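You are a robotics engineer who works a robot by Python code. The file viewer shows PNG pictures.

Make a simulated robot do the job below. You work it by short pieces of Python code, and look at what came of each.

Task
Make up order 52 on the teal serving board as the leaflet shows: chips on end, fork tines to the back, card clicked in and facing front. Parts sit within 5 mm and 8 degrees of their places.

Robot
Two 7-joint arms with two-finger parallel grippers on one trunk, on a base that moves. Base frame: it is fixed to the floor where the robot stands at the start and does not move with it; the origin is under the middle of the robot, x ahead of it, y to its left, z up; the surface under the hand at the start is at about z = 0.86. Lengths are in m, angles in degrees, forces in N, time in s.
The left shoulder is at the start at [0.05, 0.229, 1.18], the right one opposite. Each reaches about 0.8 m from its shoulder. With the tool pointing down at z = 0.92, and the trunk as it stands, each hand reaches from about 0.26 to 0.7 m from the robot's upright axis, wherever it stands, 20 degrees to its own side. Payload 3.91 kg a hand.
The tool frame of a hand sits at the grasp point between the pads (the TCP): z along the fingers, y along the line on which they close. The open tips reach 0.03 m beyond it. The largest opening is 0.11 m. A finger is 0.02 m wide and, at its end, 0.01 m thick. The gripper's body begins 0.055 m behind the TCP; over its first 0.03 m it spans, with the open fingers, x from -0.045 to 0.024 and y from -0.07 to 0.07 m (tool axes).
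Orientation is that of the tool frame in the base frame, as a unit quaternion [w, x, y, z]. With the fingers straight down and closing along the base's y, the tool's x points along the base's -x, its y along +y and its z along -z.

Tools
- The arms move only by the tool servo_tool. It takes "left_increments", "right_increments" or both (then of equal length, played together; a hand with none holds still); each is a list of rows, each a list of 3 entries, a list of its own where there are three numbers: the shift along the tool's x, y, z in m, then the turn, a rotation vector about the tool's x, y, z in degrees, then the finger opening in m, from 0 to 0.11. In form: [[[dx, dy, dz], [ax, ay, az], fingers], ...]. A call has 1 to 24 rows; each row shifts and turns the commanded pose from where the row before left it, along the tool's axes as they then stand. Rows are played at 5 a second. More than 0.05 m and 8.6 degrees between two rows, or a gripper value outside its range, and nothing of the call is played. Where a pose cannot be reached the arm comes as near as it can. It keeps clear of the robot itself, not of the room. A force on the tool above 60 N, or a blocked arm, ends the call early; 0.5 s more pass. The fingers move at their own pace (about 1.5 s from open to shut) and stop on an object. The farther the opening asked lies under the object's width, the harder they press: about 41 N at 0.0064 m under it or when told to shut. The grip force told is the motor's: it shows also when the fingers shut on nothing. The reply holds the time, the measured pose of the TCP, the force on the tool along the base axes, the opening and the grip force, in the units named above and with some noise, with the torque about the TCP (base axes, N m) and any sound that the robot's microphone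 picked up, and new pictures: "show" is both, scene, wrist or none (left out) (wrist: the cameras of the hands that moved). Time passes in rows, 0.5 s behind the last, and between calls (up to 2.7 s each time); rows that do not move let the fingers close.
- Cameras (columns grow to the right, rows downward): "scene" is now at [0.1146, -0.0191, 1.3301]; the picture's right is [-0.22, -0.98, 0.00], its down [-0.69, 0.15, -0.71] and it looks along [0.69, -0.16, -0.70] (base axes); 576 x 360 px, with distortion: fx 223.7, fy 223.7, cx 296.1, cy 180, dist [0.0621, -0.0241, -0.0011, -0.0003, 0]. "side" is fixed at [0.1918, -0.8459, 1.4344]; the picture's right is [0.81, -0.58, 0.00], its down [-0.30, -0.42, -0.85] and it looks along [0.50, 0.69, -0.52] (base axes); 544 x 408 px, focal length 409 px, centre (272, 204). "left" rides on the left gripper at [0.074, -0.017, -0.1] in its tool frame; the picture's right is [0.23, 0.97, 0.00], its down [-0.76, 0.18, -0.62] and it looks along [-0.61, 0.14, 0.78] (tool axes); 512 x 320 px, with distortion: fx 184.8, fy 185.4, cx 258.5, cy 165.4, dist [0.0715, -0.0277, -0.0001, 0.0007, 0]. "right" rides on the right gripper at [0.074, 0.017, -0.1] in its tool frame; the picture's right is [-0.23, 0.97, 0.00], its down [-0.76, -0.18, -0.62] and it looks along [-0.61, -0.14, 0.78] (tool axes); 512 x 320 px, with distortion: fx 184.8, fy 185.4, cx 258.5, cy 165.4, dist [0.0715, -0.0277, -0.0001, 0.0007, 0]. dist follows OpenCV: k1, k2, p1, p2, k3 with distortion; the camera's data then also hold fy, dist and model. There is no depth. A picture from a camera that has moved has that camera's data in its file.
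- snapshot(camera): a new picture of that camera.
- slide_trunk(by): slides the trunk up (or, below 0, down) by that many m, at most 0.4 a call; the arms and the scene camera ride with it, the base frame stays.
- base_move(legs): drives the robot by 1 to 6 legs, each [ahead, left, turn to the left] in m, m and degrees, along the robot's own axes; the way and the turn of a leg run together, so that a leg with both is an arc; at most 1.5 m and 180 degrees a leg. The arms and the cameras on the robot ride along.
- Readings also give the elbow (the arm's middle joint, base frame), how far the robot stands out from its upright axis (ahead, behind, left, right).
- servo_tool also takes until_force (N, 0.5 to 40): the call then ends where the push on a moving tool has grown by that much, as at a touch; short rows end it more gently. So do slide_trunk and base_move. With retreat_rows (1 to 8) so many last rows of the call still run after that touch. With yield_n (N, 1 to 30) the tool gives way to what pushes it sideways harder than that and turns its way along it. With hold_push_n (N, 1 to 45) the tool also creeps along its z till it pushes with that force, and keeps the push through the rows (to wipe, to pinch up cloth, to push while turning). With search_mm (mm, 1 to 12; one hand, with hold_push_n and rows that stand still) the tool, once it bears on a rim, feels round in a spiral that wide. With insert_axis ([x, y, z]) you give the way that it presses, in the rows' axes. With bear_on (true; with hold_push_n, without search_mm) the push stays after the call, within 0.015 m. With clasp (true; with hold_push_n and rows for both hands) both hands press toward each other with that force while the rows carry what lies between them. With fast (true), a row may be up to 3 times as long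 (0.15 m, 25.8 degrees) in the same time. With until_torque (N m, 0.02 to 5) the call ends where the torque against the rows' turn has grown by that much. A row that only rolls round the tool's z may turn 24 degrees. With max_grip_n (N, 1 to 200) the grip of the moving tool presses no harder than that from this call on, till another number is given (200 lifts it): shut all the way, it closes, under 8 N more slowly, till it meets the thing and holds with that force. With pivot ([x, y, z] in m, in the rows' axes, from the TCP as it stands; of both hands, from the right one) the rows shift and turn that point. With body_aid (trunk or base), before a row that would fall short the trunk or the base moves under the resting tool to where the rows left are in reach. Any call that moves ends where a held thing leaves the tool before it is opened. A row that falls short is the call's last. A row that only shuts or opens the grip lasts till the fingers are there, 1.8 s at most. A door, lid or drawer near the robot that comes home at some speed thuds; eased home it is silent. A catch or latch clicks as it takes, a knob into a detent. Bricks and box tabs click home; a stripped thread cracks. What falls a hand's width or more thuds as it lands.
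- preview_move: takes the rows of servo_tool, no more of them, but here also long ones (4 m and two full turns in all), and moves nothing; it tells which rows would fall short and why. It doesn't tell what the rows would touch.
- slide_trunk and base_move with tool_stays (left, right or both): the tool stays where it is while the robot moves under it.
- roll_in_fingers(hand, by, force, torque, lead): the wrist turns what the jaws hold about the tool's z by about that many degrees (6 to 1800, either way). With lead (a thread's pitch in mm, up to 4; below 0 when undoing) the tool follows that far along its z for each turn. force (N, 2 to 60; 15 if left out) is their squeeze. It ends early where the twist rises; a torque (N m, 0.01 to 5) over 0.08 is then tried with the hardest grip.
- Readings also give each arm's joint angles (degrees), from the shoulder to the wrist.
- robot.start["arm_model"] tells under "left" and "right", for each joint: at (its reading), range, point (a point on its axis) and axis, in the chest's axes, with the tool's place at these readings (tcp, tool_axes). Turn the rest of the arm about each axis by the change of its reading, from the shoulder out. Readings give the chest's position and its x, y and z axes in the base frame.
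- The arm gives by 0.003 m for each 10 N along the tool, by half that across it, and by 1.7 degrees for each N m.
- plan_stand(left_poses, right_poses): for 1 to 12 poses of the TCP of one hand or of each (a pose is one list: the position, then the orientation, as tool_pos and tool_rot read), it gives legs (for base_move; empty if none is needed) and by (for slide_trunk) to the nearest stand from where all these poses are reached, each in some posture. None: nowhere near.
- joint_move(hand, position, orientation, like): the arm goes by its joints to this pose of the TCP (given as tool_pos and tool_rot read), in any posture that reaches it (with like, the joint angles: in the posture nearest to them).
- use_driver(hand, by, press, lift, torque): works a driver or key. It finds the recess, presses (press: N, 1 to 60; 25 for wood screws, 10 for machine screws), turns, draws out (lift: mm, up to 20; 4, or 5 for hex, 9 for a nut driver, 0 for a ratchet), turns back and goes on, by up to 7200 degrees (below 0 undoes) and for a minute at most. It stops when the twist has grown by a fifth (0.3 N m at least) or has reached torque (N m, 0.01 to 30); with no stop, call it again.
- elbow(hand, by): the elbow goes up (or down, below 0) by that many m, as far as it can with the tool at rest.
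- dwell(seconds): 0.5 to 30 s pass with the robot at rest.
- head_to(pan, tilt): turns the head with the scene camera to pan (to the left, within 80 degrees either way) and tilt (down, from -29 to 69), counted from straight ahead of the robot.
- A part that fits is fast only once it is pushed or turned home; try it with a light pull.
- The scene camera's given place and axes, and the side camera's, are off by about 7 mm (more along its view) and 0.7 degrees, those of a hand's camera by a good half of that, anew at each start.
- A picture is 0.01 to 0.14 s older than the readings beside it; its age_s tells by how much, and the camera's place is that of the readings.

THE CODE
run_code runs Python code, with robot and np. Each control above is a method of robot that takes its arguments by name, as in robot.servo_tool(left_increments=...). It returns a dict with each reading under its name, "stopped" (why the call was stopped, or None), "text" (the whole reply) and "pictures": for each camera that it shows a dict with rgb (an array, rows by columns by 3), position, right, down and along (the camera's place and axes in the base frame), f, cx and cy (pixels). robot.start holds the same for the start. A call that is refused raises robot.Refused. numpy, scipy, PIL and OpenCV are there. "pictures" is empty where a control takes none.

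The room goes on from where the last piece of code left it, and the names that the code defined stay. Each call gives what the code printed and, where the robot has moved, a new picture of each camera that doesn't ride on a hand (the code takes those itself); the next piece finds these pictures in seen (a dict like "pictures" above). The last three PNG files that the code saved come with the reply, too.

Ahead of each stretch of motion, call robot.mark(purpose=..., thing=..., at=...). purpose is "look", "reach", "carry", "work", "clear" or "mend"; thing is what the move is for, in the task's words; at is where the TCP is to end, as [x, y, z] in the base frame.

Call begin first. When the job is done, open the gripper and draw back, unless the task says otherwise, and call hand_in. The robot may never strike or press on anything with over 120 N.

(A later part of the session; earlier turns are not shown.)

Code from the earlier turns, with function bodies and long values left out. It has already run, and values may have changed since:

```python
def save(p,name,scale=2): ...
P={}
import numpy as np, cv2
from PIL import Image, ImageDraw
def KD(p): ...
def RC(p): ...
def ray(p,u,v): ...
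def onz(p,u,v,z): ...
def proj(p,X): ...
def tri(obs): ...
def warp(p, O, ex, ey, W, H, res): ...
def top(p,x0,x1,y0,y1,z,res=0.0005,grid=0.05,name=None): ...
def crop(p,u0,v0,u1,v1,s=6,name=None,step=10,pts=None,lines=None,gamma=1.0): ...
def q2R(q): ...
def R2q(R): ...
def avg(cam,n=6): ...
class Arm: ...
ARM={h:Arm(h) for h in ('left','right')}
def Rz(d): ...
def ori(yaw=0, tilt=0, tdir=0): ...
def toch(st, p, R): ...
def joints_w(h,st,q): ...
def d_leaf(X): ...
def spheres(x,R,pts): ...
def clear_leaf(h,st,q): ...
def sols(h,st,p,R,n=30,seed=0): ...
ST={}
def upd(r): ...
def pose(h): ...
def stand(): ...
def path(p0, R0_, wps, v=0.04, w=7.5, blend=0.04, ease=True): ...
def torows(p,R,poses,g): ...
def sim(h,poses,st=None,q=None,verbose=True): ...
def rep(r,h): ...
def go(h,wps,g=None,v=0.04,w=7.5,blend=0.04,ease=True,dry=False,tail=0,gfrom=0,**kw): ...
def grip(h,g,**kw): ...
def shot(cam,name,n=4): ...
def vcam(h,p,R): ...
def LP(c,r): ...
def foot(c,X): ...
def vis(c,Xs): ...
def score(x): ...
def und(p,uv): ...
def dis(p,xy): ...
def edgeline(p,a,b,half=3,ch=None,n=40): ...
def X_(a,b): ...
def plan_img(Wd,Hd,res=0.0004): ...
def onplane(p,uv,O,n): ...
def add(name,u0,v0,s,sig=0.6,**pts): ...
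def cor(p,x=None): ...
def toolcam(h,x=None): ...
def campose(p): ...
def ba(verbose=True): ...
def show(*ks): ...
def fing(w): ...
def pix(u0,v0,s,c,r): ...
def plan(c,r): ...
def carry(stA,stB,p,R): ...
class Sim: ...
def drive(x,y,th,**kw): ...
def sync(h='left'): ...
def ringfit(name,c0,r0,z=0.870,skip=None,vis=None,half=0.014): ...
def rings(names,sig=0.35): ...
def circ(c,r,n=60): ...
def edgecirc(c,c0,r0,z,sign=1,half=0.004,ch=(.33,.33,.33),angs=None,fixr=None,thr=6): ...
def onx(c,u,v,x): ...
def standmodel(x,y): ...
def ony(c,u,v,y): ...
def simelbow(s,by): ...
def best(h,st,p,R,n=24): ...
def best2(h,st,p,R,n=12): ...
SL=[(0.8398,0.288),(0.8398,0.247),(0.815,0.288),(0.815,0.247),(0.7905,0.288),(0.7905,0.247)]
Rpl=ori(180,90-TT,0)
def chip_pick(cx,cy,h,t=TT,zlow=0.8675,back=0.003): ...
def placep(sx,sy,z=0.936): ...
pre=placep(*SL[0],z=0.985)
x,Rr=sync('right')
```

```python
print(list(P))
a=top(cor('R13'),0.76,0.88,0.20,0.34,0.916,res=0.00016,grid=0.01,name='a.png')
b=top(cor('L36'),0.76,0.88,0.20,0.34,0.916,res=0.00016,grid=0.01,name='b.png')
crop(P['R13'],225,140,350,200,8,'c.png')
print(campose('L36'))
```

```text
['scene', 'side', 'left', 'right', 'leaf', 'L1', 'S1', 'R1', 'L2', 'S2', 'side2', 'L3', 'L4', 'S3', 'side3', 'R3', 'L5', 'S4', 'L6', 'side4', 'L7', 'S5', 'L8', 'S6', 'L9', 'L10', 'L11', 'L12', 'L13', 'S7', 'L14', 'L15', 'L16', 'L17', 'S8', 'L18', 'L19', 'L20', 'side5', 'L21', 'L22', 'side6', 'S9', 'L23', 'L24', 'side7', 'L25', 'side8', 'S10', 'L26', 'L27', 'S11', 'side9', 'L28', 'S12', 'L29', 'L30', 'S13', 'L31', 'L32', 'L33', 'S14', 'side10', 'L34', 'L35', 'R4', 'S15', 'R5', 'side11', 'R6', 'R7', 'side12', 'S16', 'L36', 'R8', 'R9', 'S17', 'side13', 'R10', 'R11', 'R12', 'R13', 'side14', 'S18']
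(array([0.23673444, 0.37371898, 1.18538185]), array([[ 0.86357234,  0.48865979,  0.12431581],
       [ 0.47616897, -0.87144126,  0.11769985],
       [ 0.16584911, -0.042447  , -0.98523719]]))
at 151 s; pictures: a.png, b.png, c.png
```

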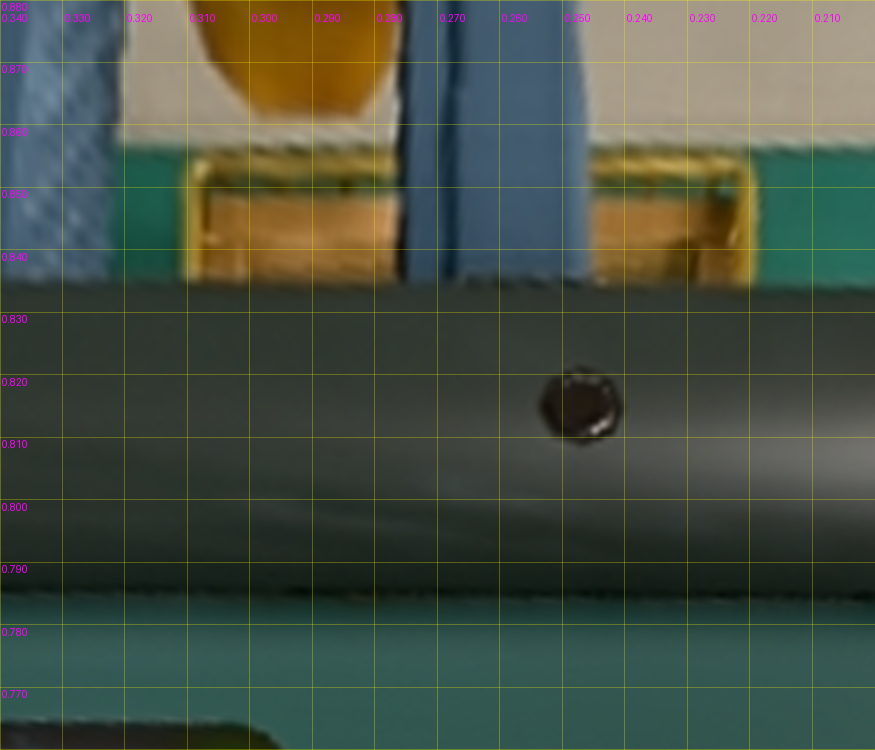

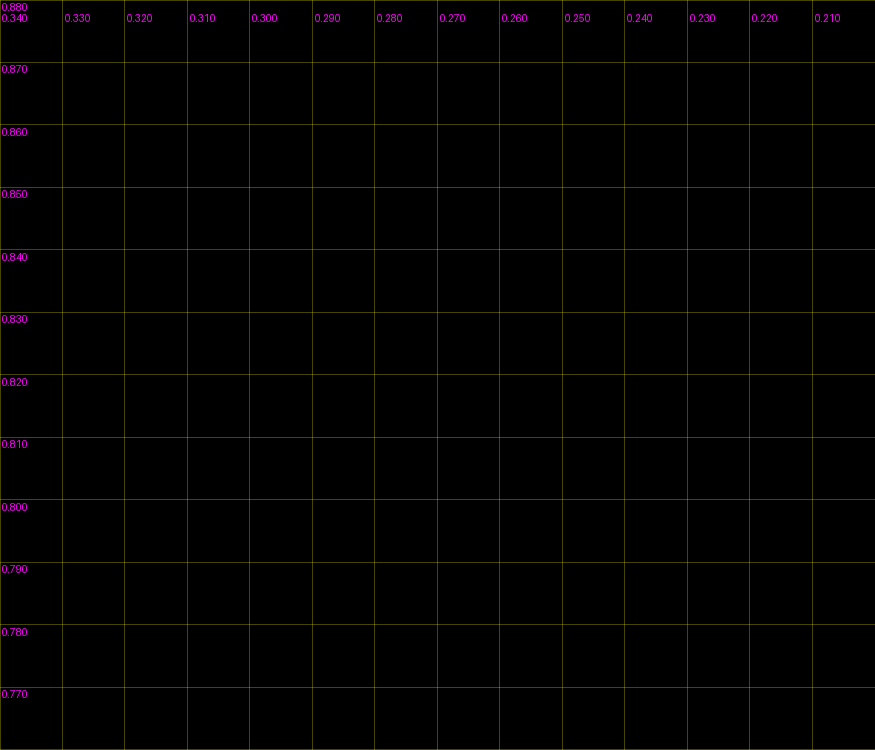

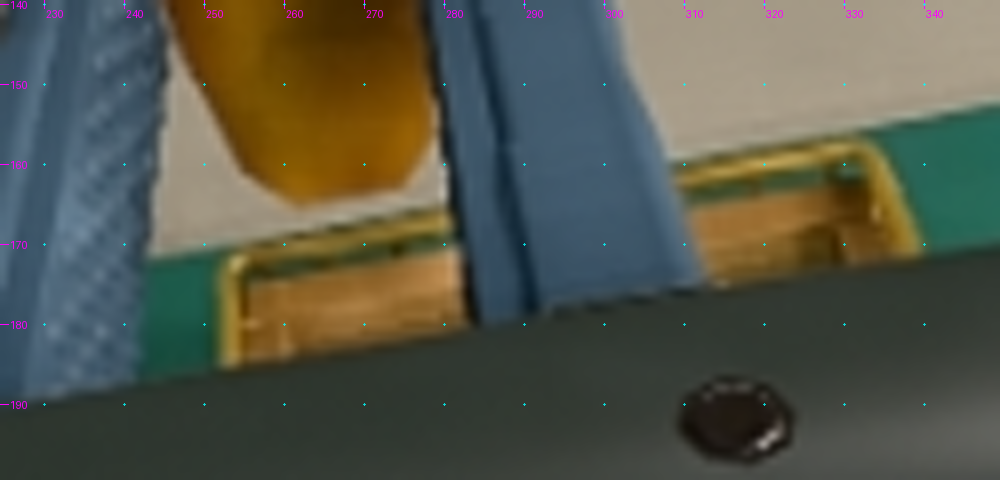

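```python
for n in ['L31','L32','L33','L34','L35']:
    print(n,campose(n)[0].round(3),campose(n)[1][:,2].round(2))
a=top(cor('L35'),0.76,0.88,0.20,0.34,0.916,res=0.00016,grid=0.01,name='a.png')
a=top(cor('L35'),0.76,0.88,0.20,0.34,0.910,res=0.00016,grid=0.01,name='b.png')
a=top(cor('L34'),0.76,0.88,0.20,0.34,0.910,res=0.00016,grid=0.01,name='c.png')
```

```text
L31 [ 0.718 -0.289  0.99 ] [-0.  0. -1.]
L32 [ 0.717 -0.286  0.914] [ 0.  0. -1.]
L33 [0.816 0.268 0.965] [ 0.  0. -1.]
L34 [0.815 0.267 0.917] [ 0. -0. -1.]
L35 [0.815 0.262 0.984] [ 0.  0. -1.]
at 151 s; pictures: a.png, b.png, c.png
```

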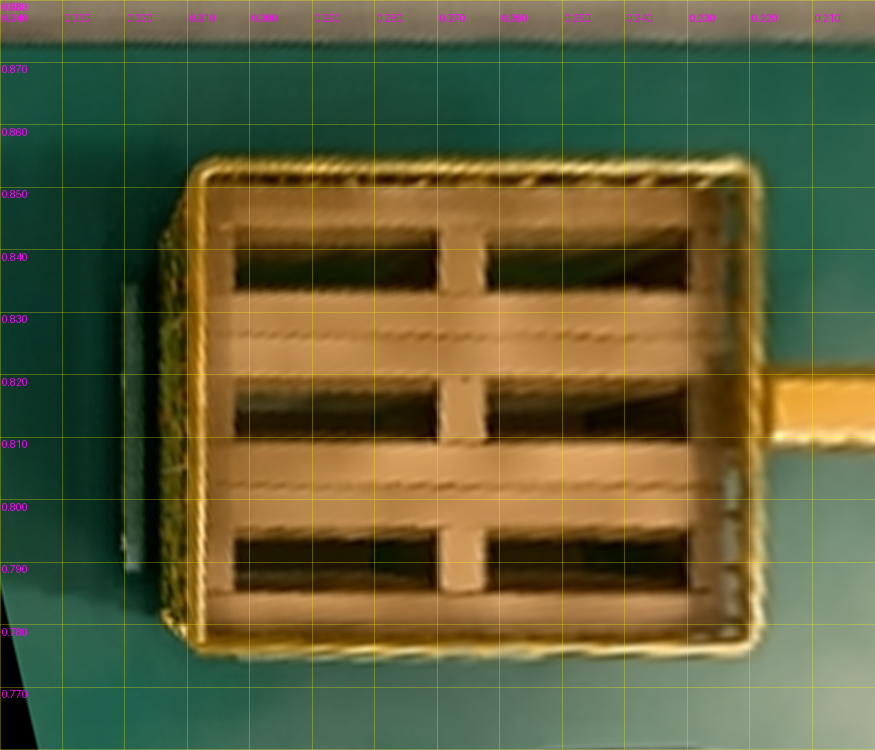

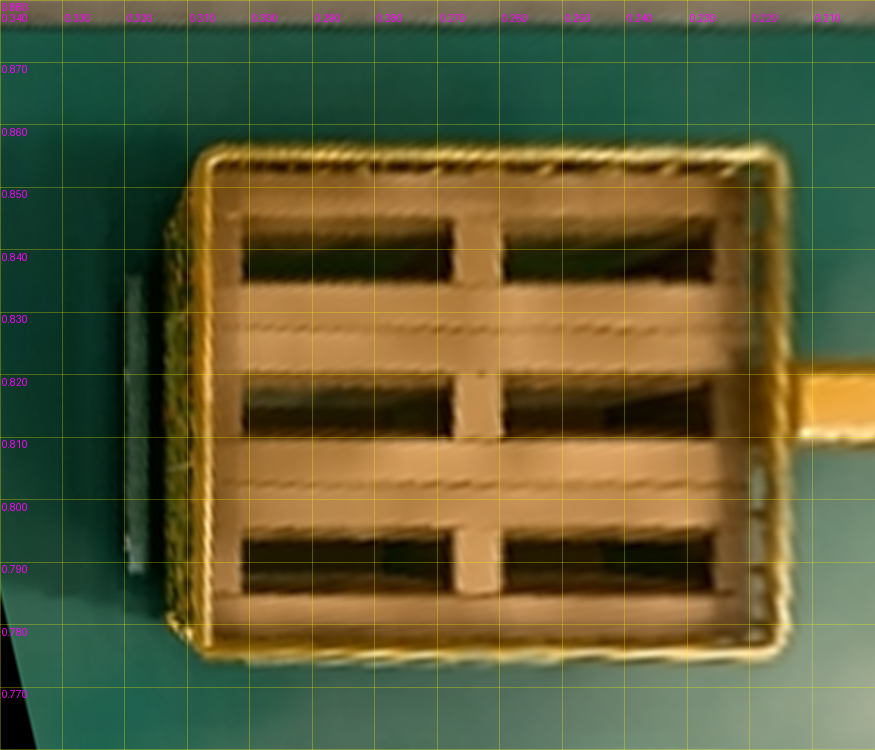

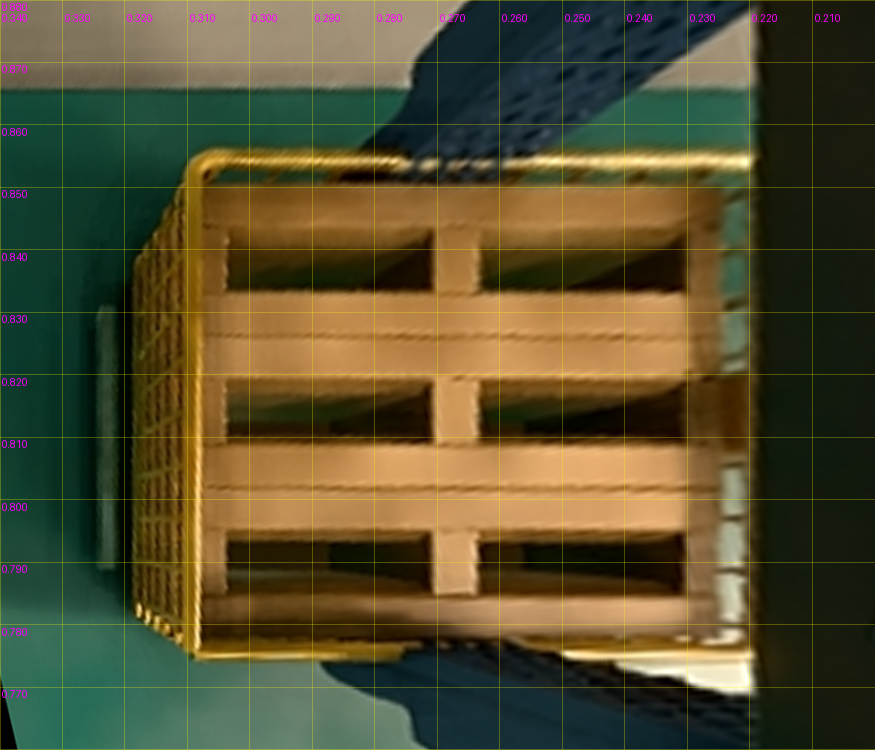

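```python
x,Rr=sync('right')
r=go('right',[(np.array([0.8098,0.2855,0.962]),Rpl)],v=0.006,until_force=2.0)
x,Rr=sync('right'); print(x)
shot('right','R14',6); crop(P['R14'],225,120,365,200,7,'a.png')
top(cor('R14'),0.80,0.88,0.20,0.34,0.916,res=0.00016,grid=0.01,name='c.png')
shot('side','side15',10); crop(P['side15'],200,100,260,160,14,'b.png')
```

```text
t 152.8 right pos [0.8114 0.2863 0.9598] z [ 0.984  0.003 -0.176] y [ 0.003 -1.     0.003] F [-0.3, -0.2, -0.6] T [-0.04, 0.0, 0.0] w 0.0278 gf 5.5
   q [65.9, 5.0, -107.2, 30.8, 1.0, -65.4, -61.3] elb [0.5043, 0.0529, 1.1447] leaf 0.058 stand [1.0000e-01 3.0000e-02 3.8985e+01 1.2780e+00] stop None ["right joints allow a turn about the tool's z of: [250.0, -120.0]"]
   miss mm [ 1.6  0.8 -2.2] deg 0.27
[0.81109317 0.2854387  0.96044748]
at 153 s; pictures: scene, side, a.png, c.png, b.png
```

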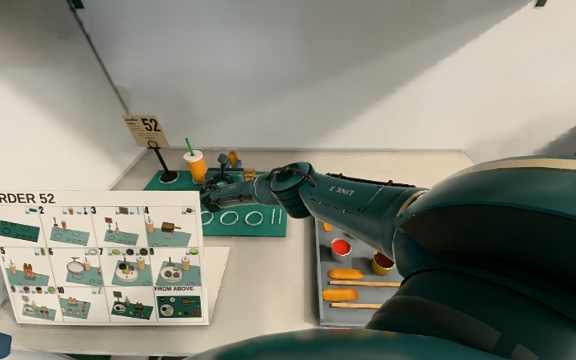

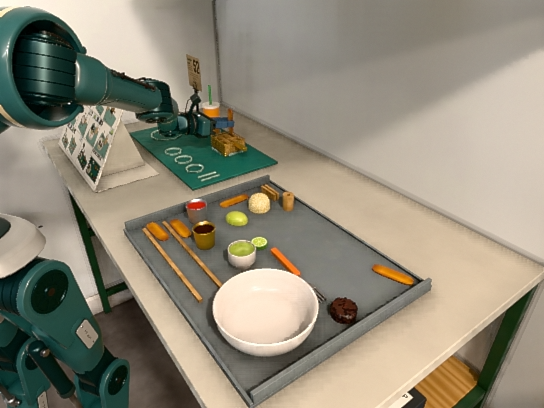

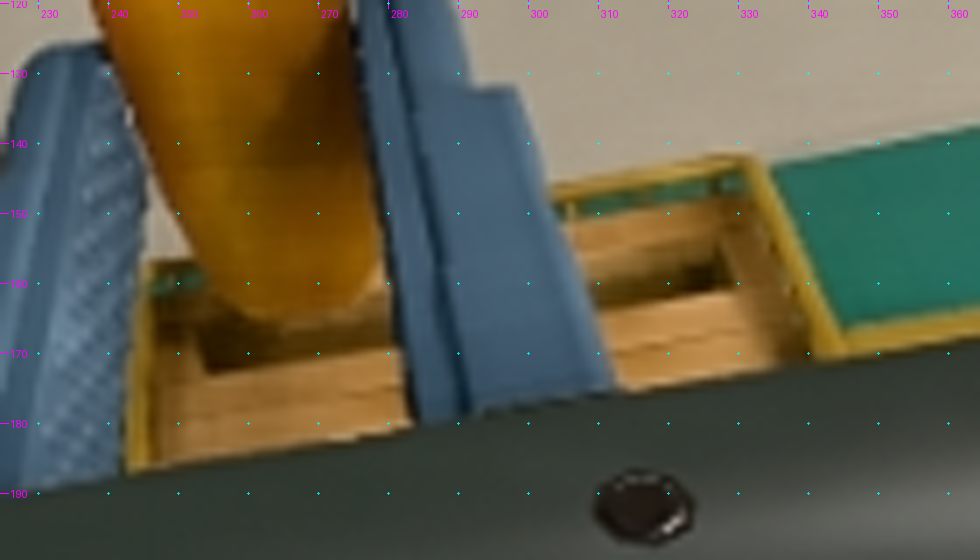

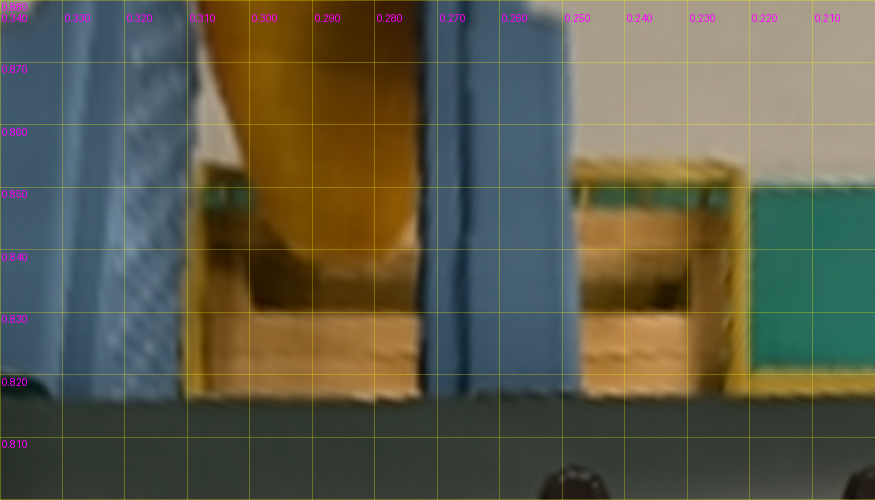

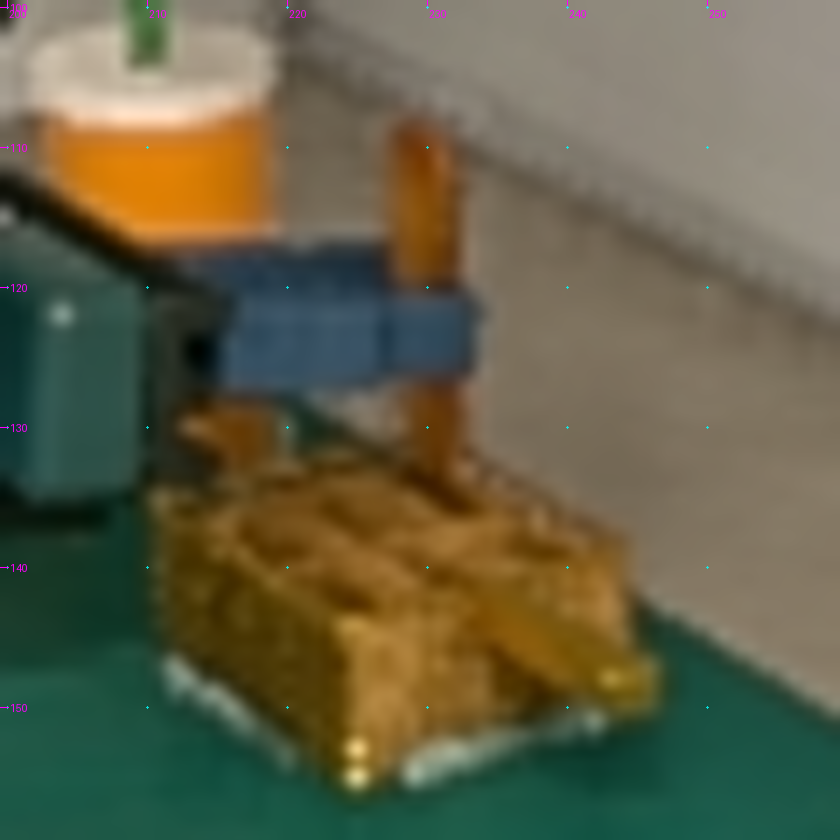

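```python
x,Rr=sync('right')
r=go('right',[(np.array([0.8108,0.2852,0.9355]),Rpl)],v=0.005,until_force=2.0)
x,Rr=sync('right'); print(x)
shot('right','R15',6); crop(P['R15'],200,60,365,200,6,'a.png')
shot('side','side16',10); crop(P['side16'],200,100,260,160,14,'b.png')
```

```text
t 154.8 right pos [0.8119 0.2866 0.9365] z [ 0.984  0.005 -0.176] y [ 0.006 -1.     0.002] F [0.3, -0.3, -0.5] T [-0.01, 0.01, -0.04] w 0.0278 gf 4.9
   q [60.1, -7.7, -110.5, 3.4, 2.4, -51.9, -59.0] elb [0.4472, 0.092, 1.1209] leaf 0.034 stand [1.0000e-01 3.0000e-02 3.8985e+01 1.2780e+00] stop None ["right joints allow a turn about the tool's z of: [230.0, -110.0]"]
   miss mm [1.1 1.4 1. ] deg 0.39
[0.81156138 0.2844399  0.93681201]
at 155 s; pictures: scene, side, a.png, b.png
```

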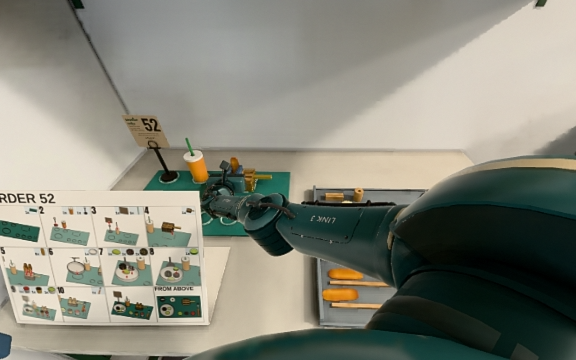

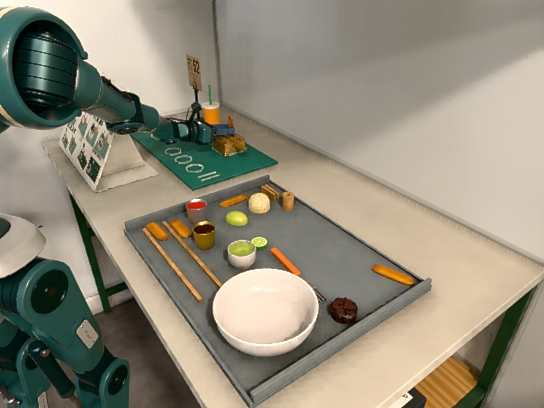

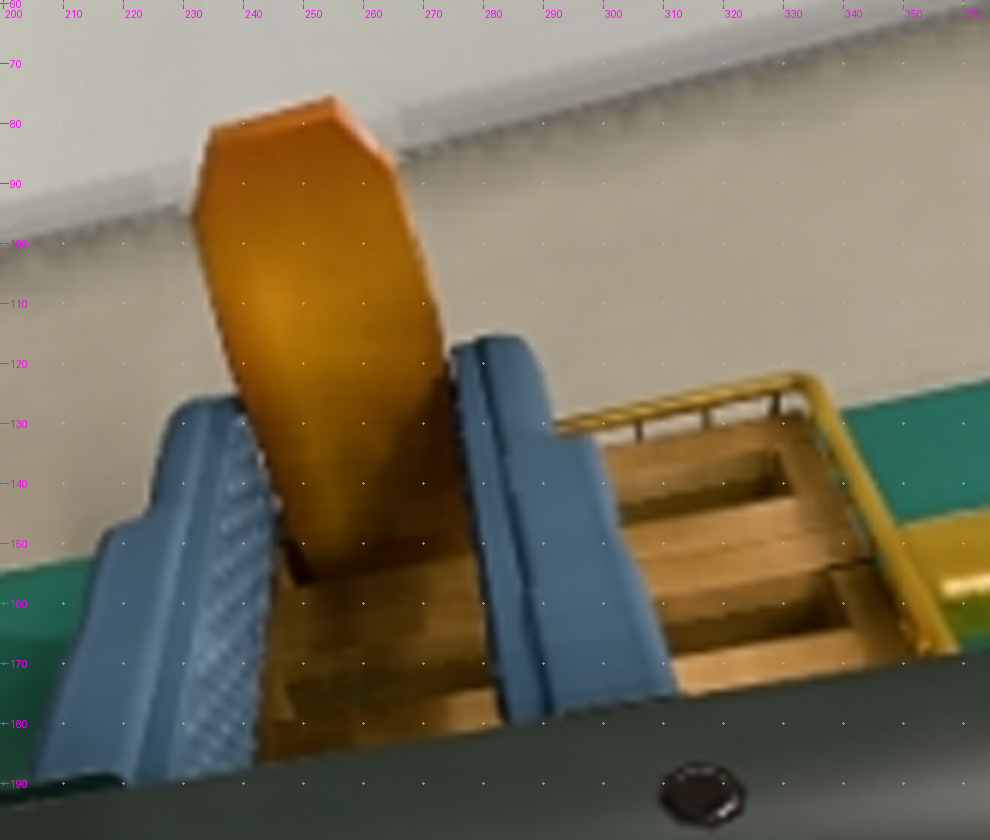

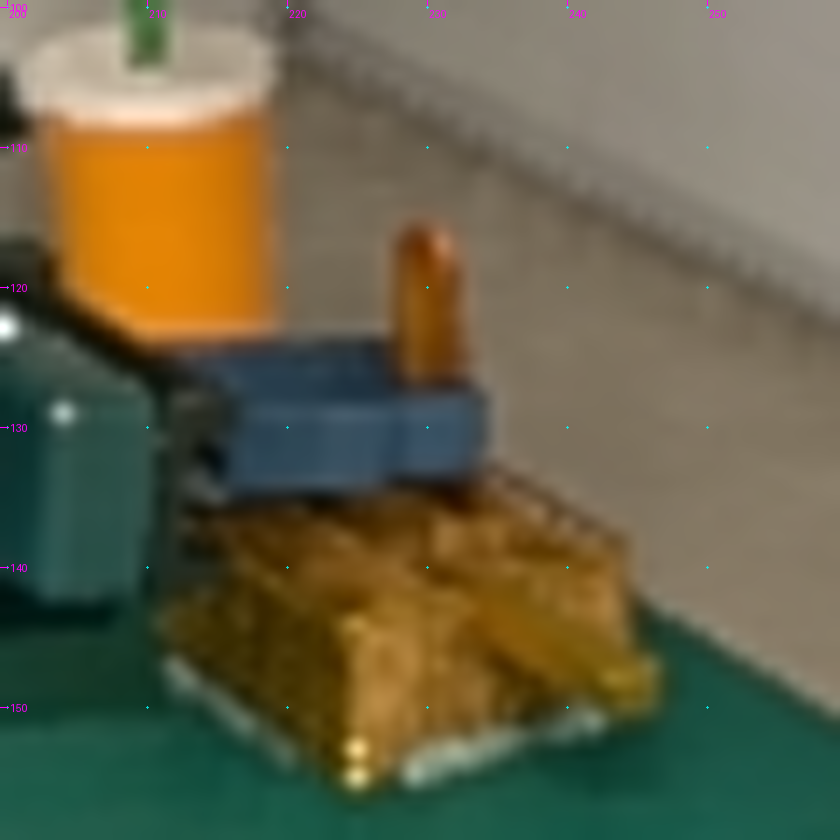

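```python
robot.mark(purpose='clear',thing='chip',at=[0.77,0.27,0.99])
r=grip('right',0.036)
shot('right','R16',6); crop(P['R16'],200,60,365,200,6,'a.png')
shot('side','side17',10); crop(P['side17'],200,100,260,160,14,'b.png')
```

```text
t 155.6 right pos [0.8118 0.2866 0.9365] z [ 0.984  0.003 -0.176] y [ 0.003 -1.     0.003] F [0.0, -0.2, -0.1] T [0.04, -0.02, -0.01] w 0.0355 gf 0.0
   q [60.1, -7.6, -110.5, 3.6, 2.4, -52.0, -59.0] elb [0.4458, 0.0946, 1.1154] leaf 0.034 stand [1.0000e-01 3.0000e-02 3.8985e+01 1.2780e+00] stop None ["right joints allow a turn about the tool's z of: [230.0, -110.0]"]
at 156 s; pictures: scene, side, a.png, b.png
```

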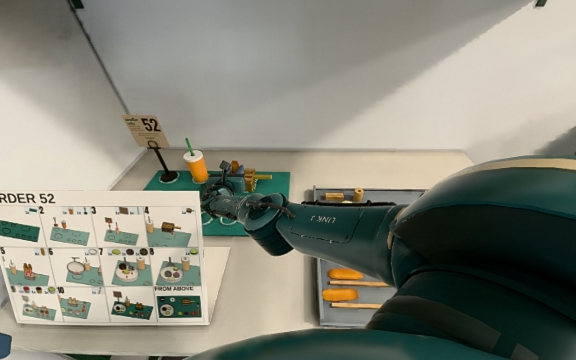

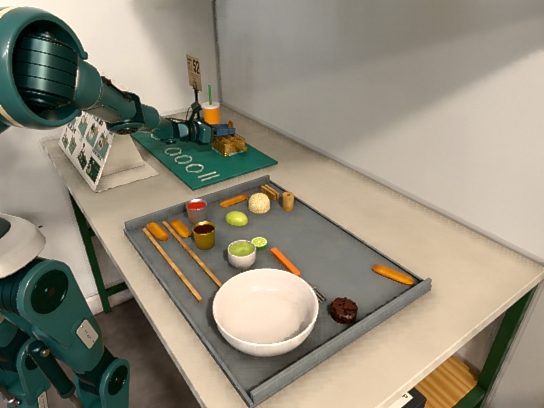

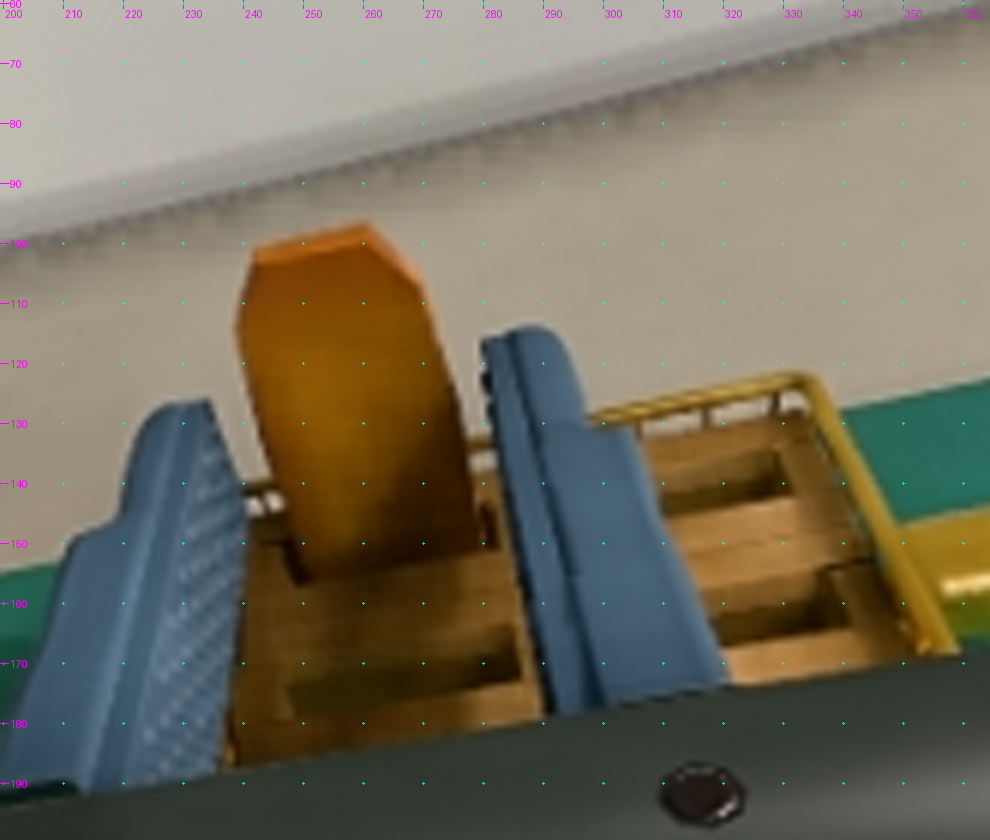

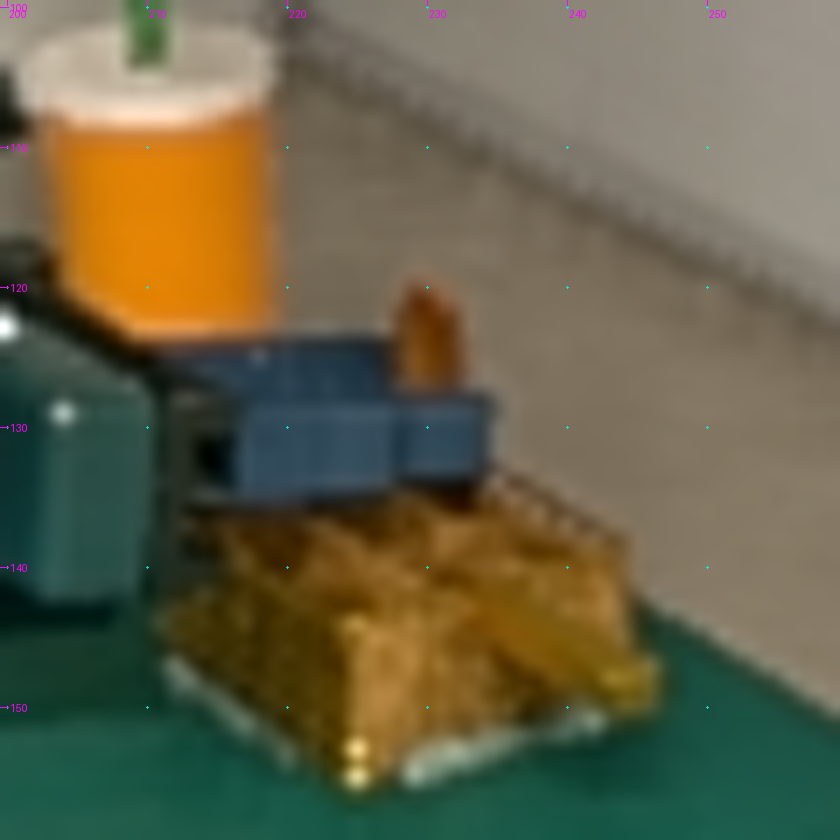

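```python
tc=toolcam('right'); tc['rgb']=P['R16']['rgb']
im=Image.fromarray(warp(tc,[0.01,-0.05,0.04],[0,1,0],[0,0,-1],800,640,0.000125))
d=ImageDraw.Draw(im,'RGBA')
for y in np.arange(-0.05,0.051,0.005):
    cc=(y+0.05)/0.000125; d.line([(cc,0),(cc,640)],fill=(255,255,0,70)); d.text((cc+1,2),'%.0f'%(y*1000),fill=(255,0,255,255))
for z in np.arange(0.04,-0.04,-0.005):
    rr=(0.04-z)/0.000125; d.line([(0,rr),(800,rr)],fill=(255,255,0,70)); d.text((2,rr+1),'%.0f'%(z*1000),fill=(255,0,255,255))
im.save('a.png')
top(cor('R12'),0.58,0.74,-0.09,0.03,0.869,res=0.0002,grid=0.01,name='b.png')
top(cor('R12'),0.58,0.74,-0.09,0.03,0.888,res=0.0002,grid=0.01,name='c.png')
```

```text
at 156 s; pictures: a.png, b.png, c.png
```

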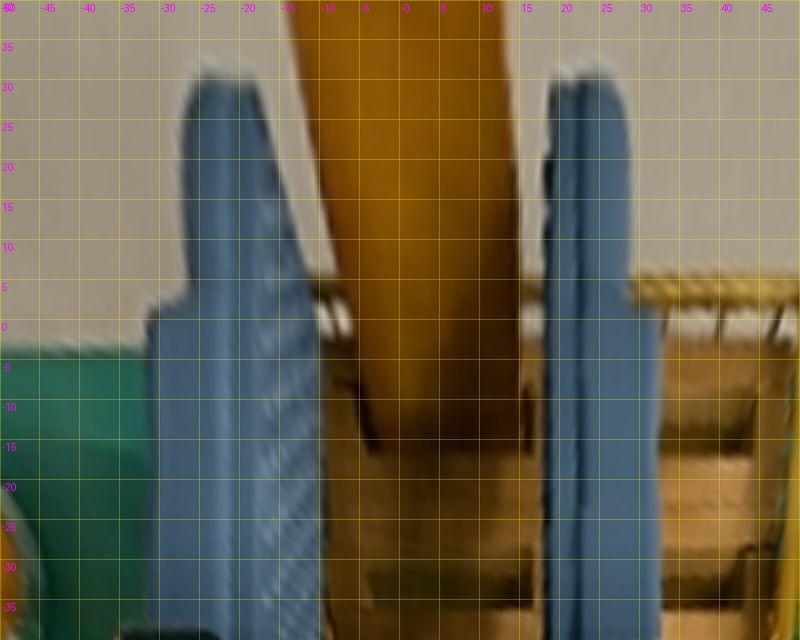

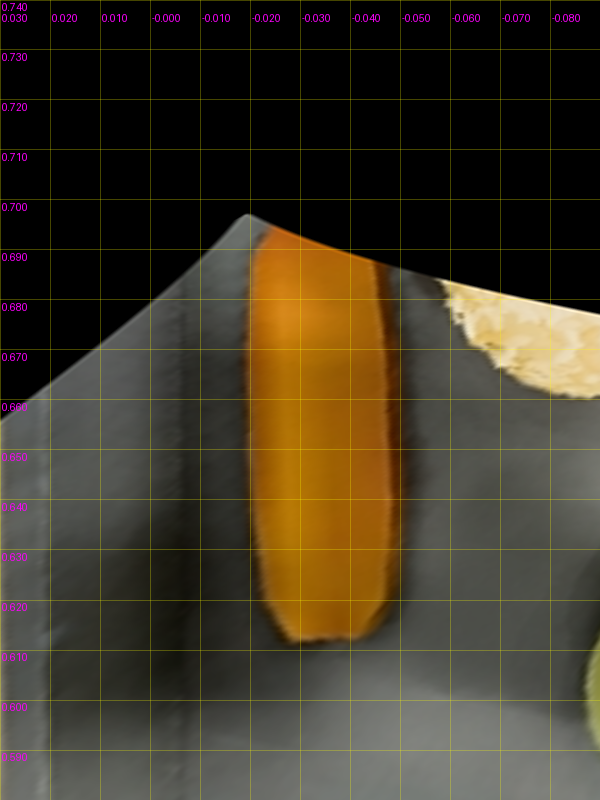

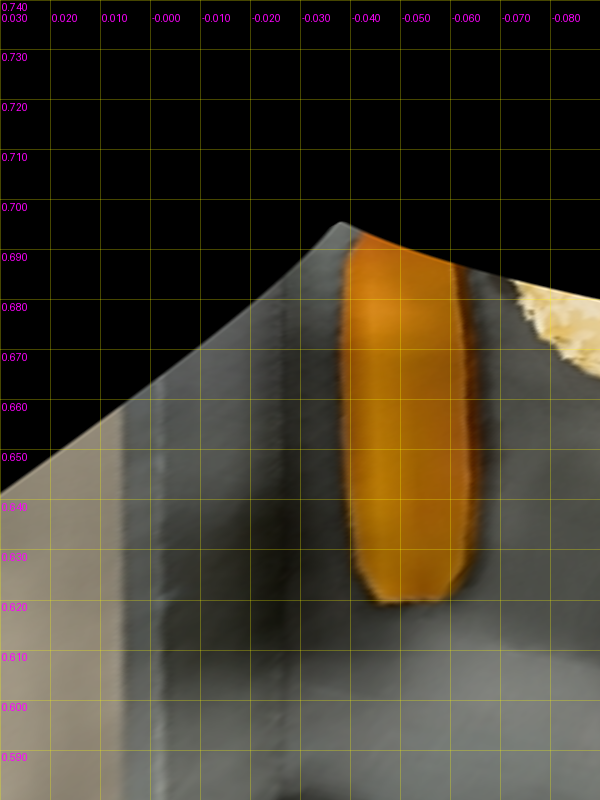

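```python
x,Rr=sync('right')
p5,R5=chip_pick(0.656,-0.033,181,zlow=0.893,back=0.001)
W=[(x+[-0.03,0,0.025],Rpl),(np.array([0.735,0.17,1.01]),ori(180,50,0)),(p5+[0,0.01,0.05],ori(181,3,181)),(p5,R5)]
go('right',W,dry=True)
s=Sim('right'); 
print(p5)
```

```text
sim n 15 err 0.1792 marg 1 leaf 0.010 q [  67.   27. -113.    3.  125.  -91. -169.] elbow [ 0.563 -0.05   1.16 ]
every row is in reach
[ 0.6622085  -0.03289163  0.92428071]
at 156 s; pictures: scene, side
```

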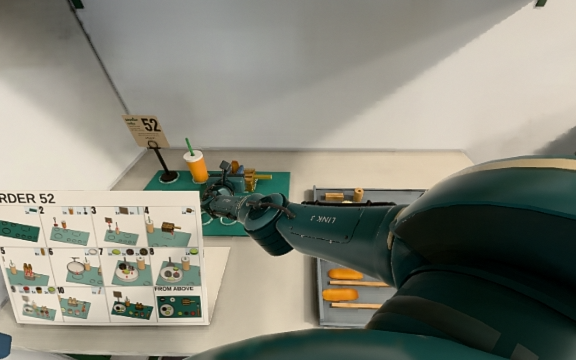

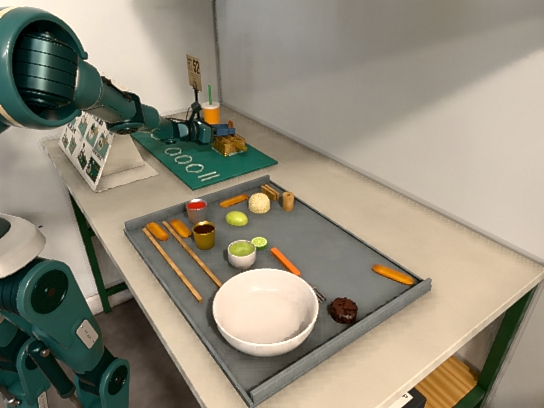

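```python
A=ARM['right']; q=np.radians(ST['right_joint angles'])
for a in [2,4,8,12,16,20,24,28,32,40,50]:
    qq=q.copy(); qq[3]=np.radians(a); xx,RR,pts,ax=A.fk(qq,True); print(a,np.linalg.norm(pts[5]-pts[1]).round(4),end='; ')
print()
p,R=pose('right'); poses=path(p,R,W,0.04,7.5,0.04,True)
qq=q.copy(); qq[3]=np.radians(30); qq[1]=np.radians(5); qq[0]=np.radians(65)
sim('right',poses,q=qq)
print(robot.preview_move(right_increments=torows(p,R,poses,0.036)))
```

```text
2 0.6106; 4 0.6111; 8 0.6113; 12 0.6109; 16 0.6097; 20 0.6077; 24 0.605; 28 0.6016; 32 0.5974; 40 0.5869; 50 0.5698; 
sim n 15 err 0.0001 marg 29 leaf 0.039 q [  71.   70.  -97.   92.   92.  -71. -122.] elbow [ 0.553 -0.266  1.236]
{'stopped': None, 'text': 'every row is in reach', 'every row is in reach': '', 'pictures': {}}
at 156 s; pictures: scene, side
```

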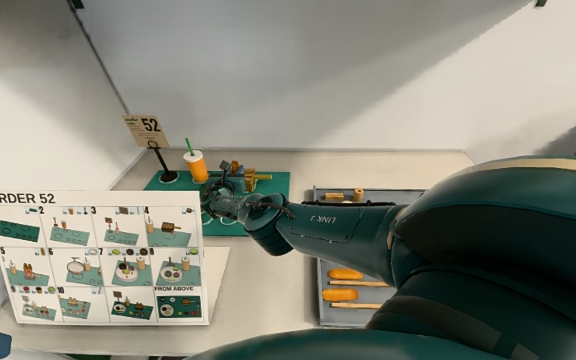

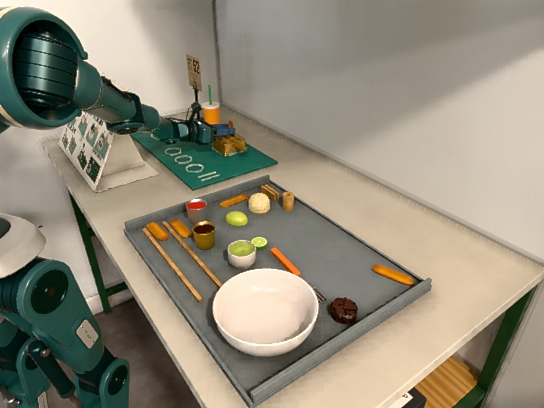

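```python
x,Rr=sync('right')
r=go('right',[(x+[-0.03,0,0.022],Rpl)],v=0.008)
x,Rr=sync('right')
shot('right','R17',4); crop(P['R17'],170,60,365,200,5,'a.png')
W=[(np.array([0.735,0.17,1.01]),ori(180,50,0)),(p5+[0,0.01,0.05],ori(181,3,181)),(p5,R5)]
go('right',W,dry=True)
```

```text
t 157.0 right pos [0.782  0.2867 0.9593] z [ 0.985  0.001 -0.17 ] y [ 0.002 -1.     0.001] F [0.4, -0.9, 0.7] T [-0.04, -0.03, 0.02] w 0.0355 gf 0.0
   q [67.3, 7.7, -109.9, 41.9, 2.6, -73.9, -59.6] elb [0.5168, 0.0435, 1.1502] leaf 0.051 stand [1.0000e-01 2.9000e-02 3.8985e+01 1.2770e+00] stop None ["right joints allow a turn about the tool's z of: [250.0, -120.0]"]
   miss mm [0.5 2.3 0.5] deg 0.22
sim n 14 err 0.0001 marg 33 leaf 0.039 q [  71.   70.  -96.   92.   92.  -71. -122.] elbow [ 0.552 -0.266  1.235]
every row is in reach
at 157 s; pictures: scene, side, a.png
```

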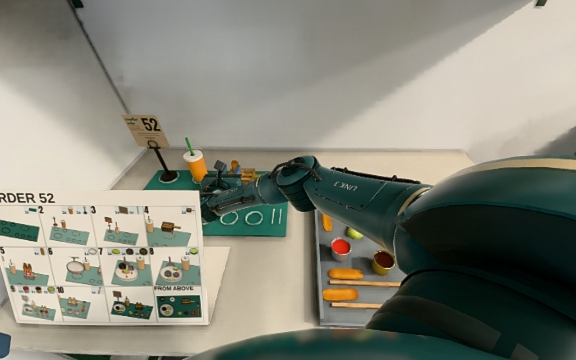

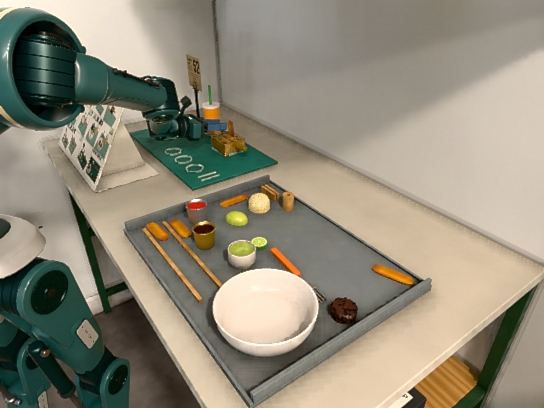

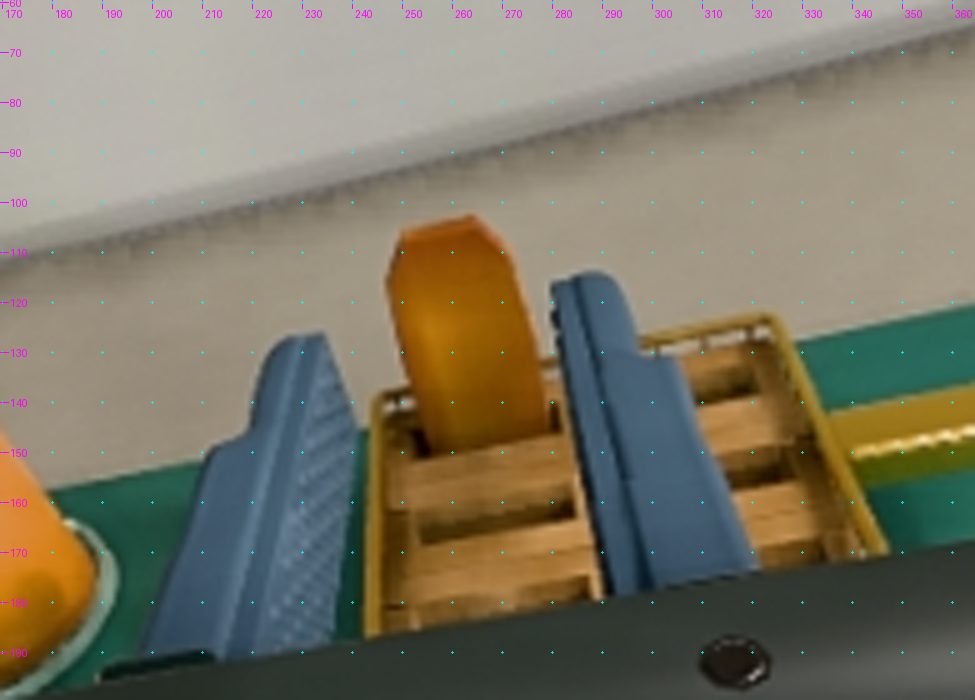

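```python
robot.mark(purpose='reach',thing='chip',at=[0.662,-0.033,0.898])
sync('right')
r=go('right',W,g=0.035)
x,Rr=sync('right'); print(x,Rr.round(3))
shot('right','R18',6); crop(P['R18'],150,20,380,220,4,'a.png')
top(cor('R18'),0.60,0.72,-0.08,0.02,0.870,res=0.000125,grid=0.01,name='b.png')
top(cor('R18'),0.60,0.72,-0.08,0.02,0.888,res=0.000125,grid=0.01,name='c.png')
```

```text
t 160.3 right pos [ 0.6618 -0.0335  0.9256] z [-0.169  0.005 -0.986] y [ 0.015 -1.    -0.007] F [0.5, 0.3, 0.0] T [0.04, -0.01, 0.01] w 0.0355 gf 0.0
   q [68.5, 70.7, -93.0, 92.2, 90.7, -71.7, -121.8] elb [0.5496, -0.2688, 1.234] leaf 0.256 stand [9.9000e-02 3.0000e-02 3.8985e+01 1.2770e+00] stop None ["right joints allow a turn about the tool's z of: [290.0, -50.0]"]
   miss mm [-0.4 -0.6  1.3] deg 0.50
[ 0.66170332 -0.03407002  0.92464995] [[ 0.985  0.017 -0.169]
 [ 0.018 -1.     0.004]
 [-0.169 -0.007 -0.986]]
at 160 s; pictures: scene, side, a.png, b.png, c.png
```

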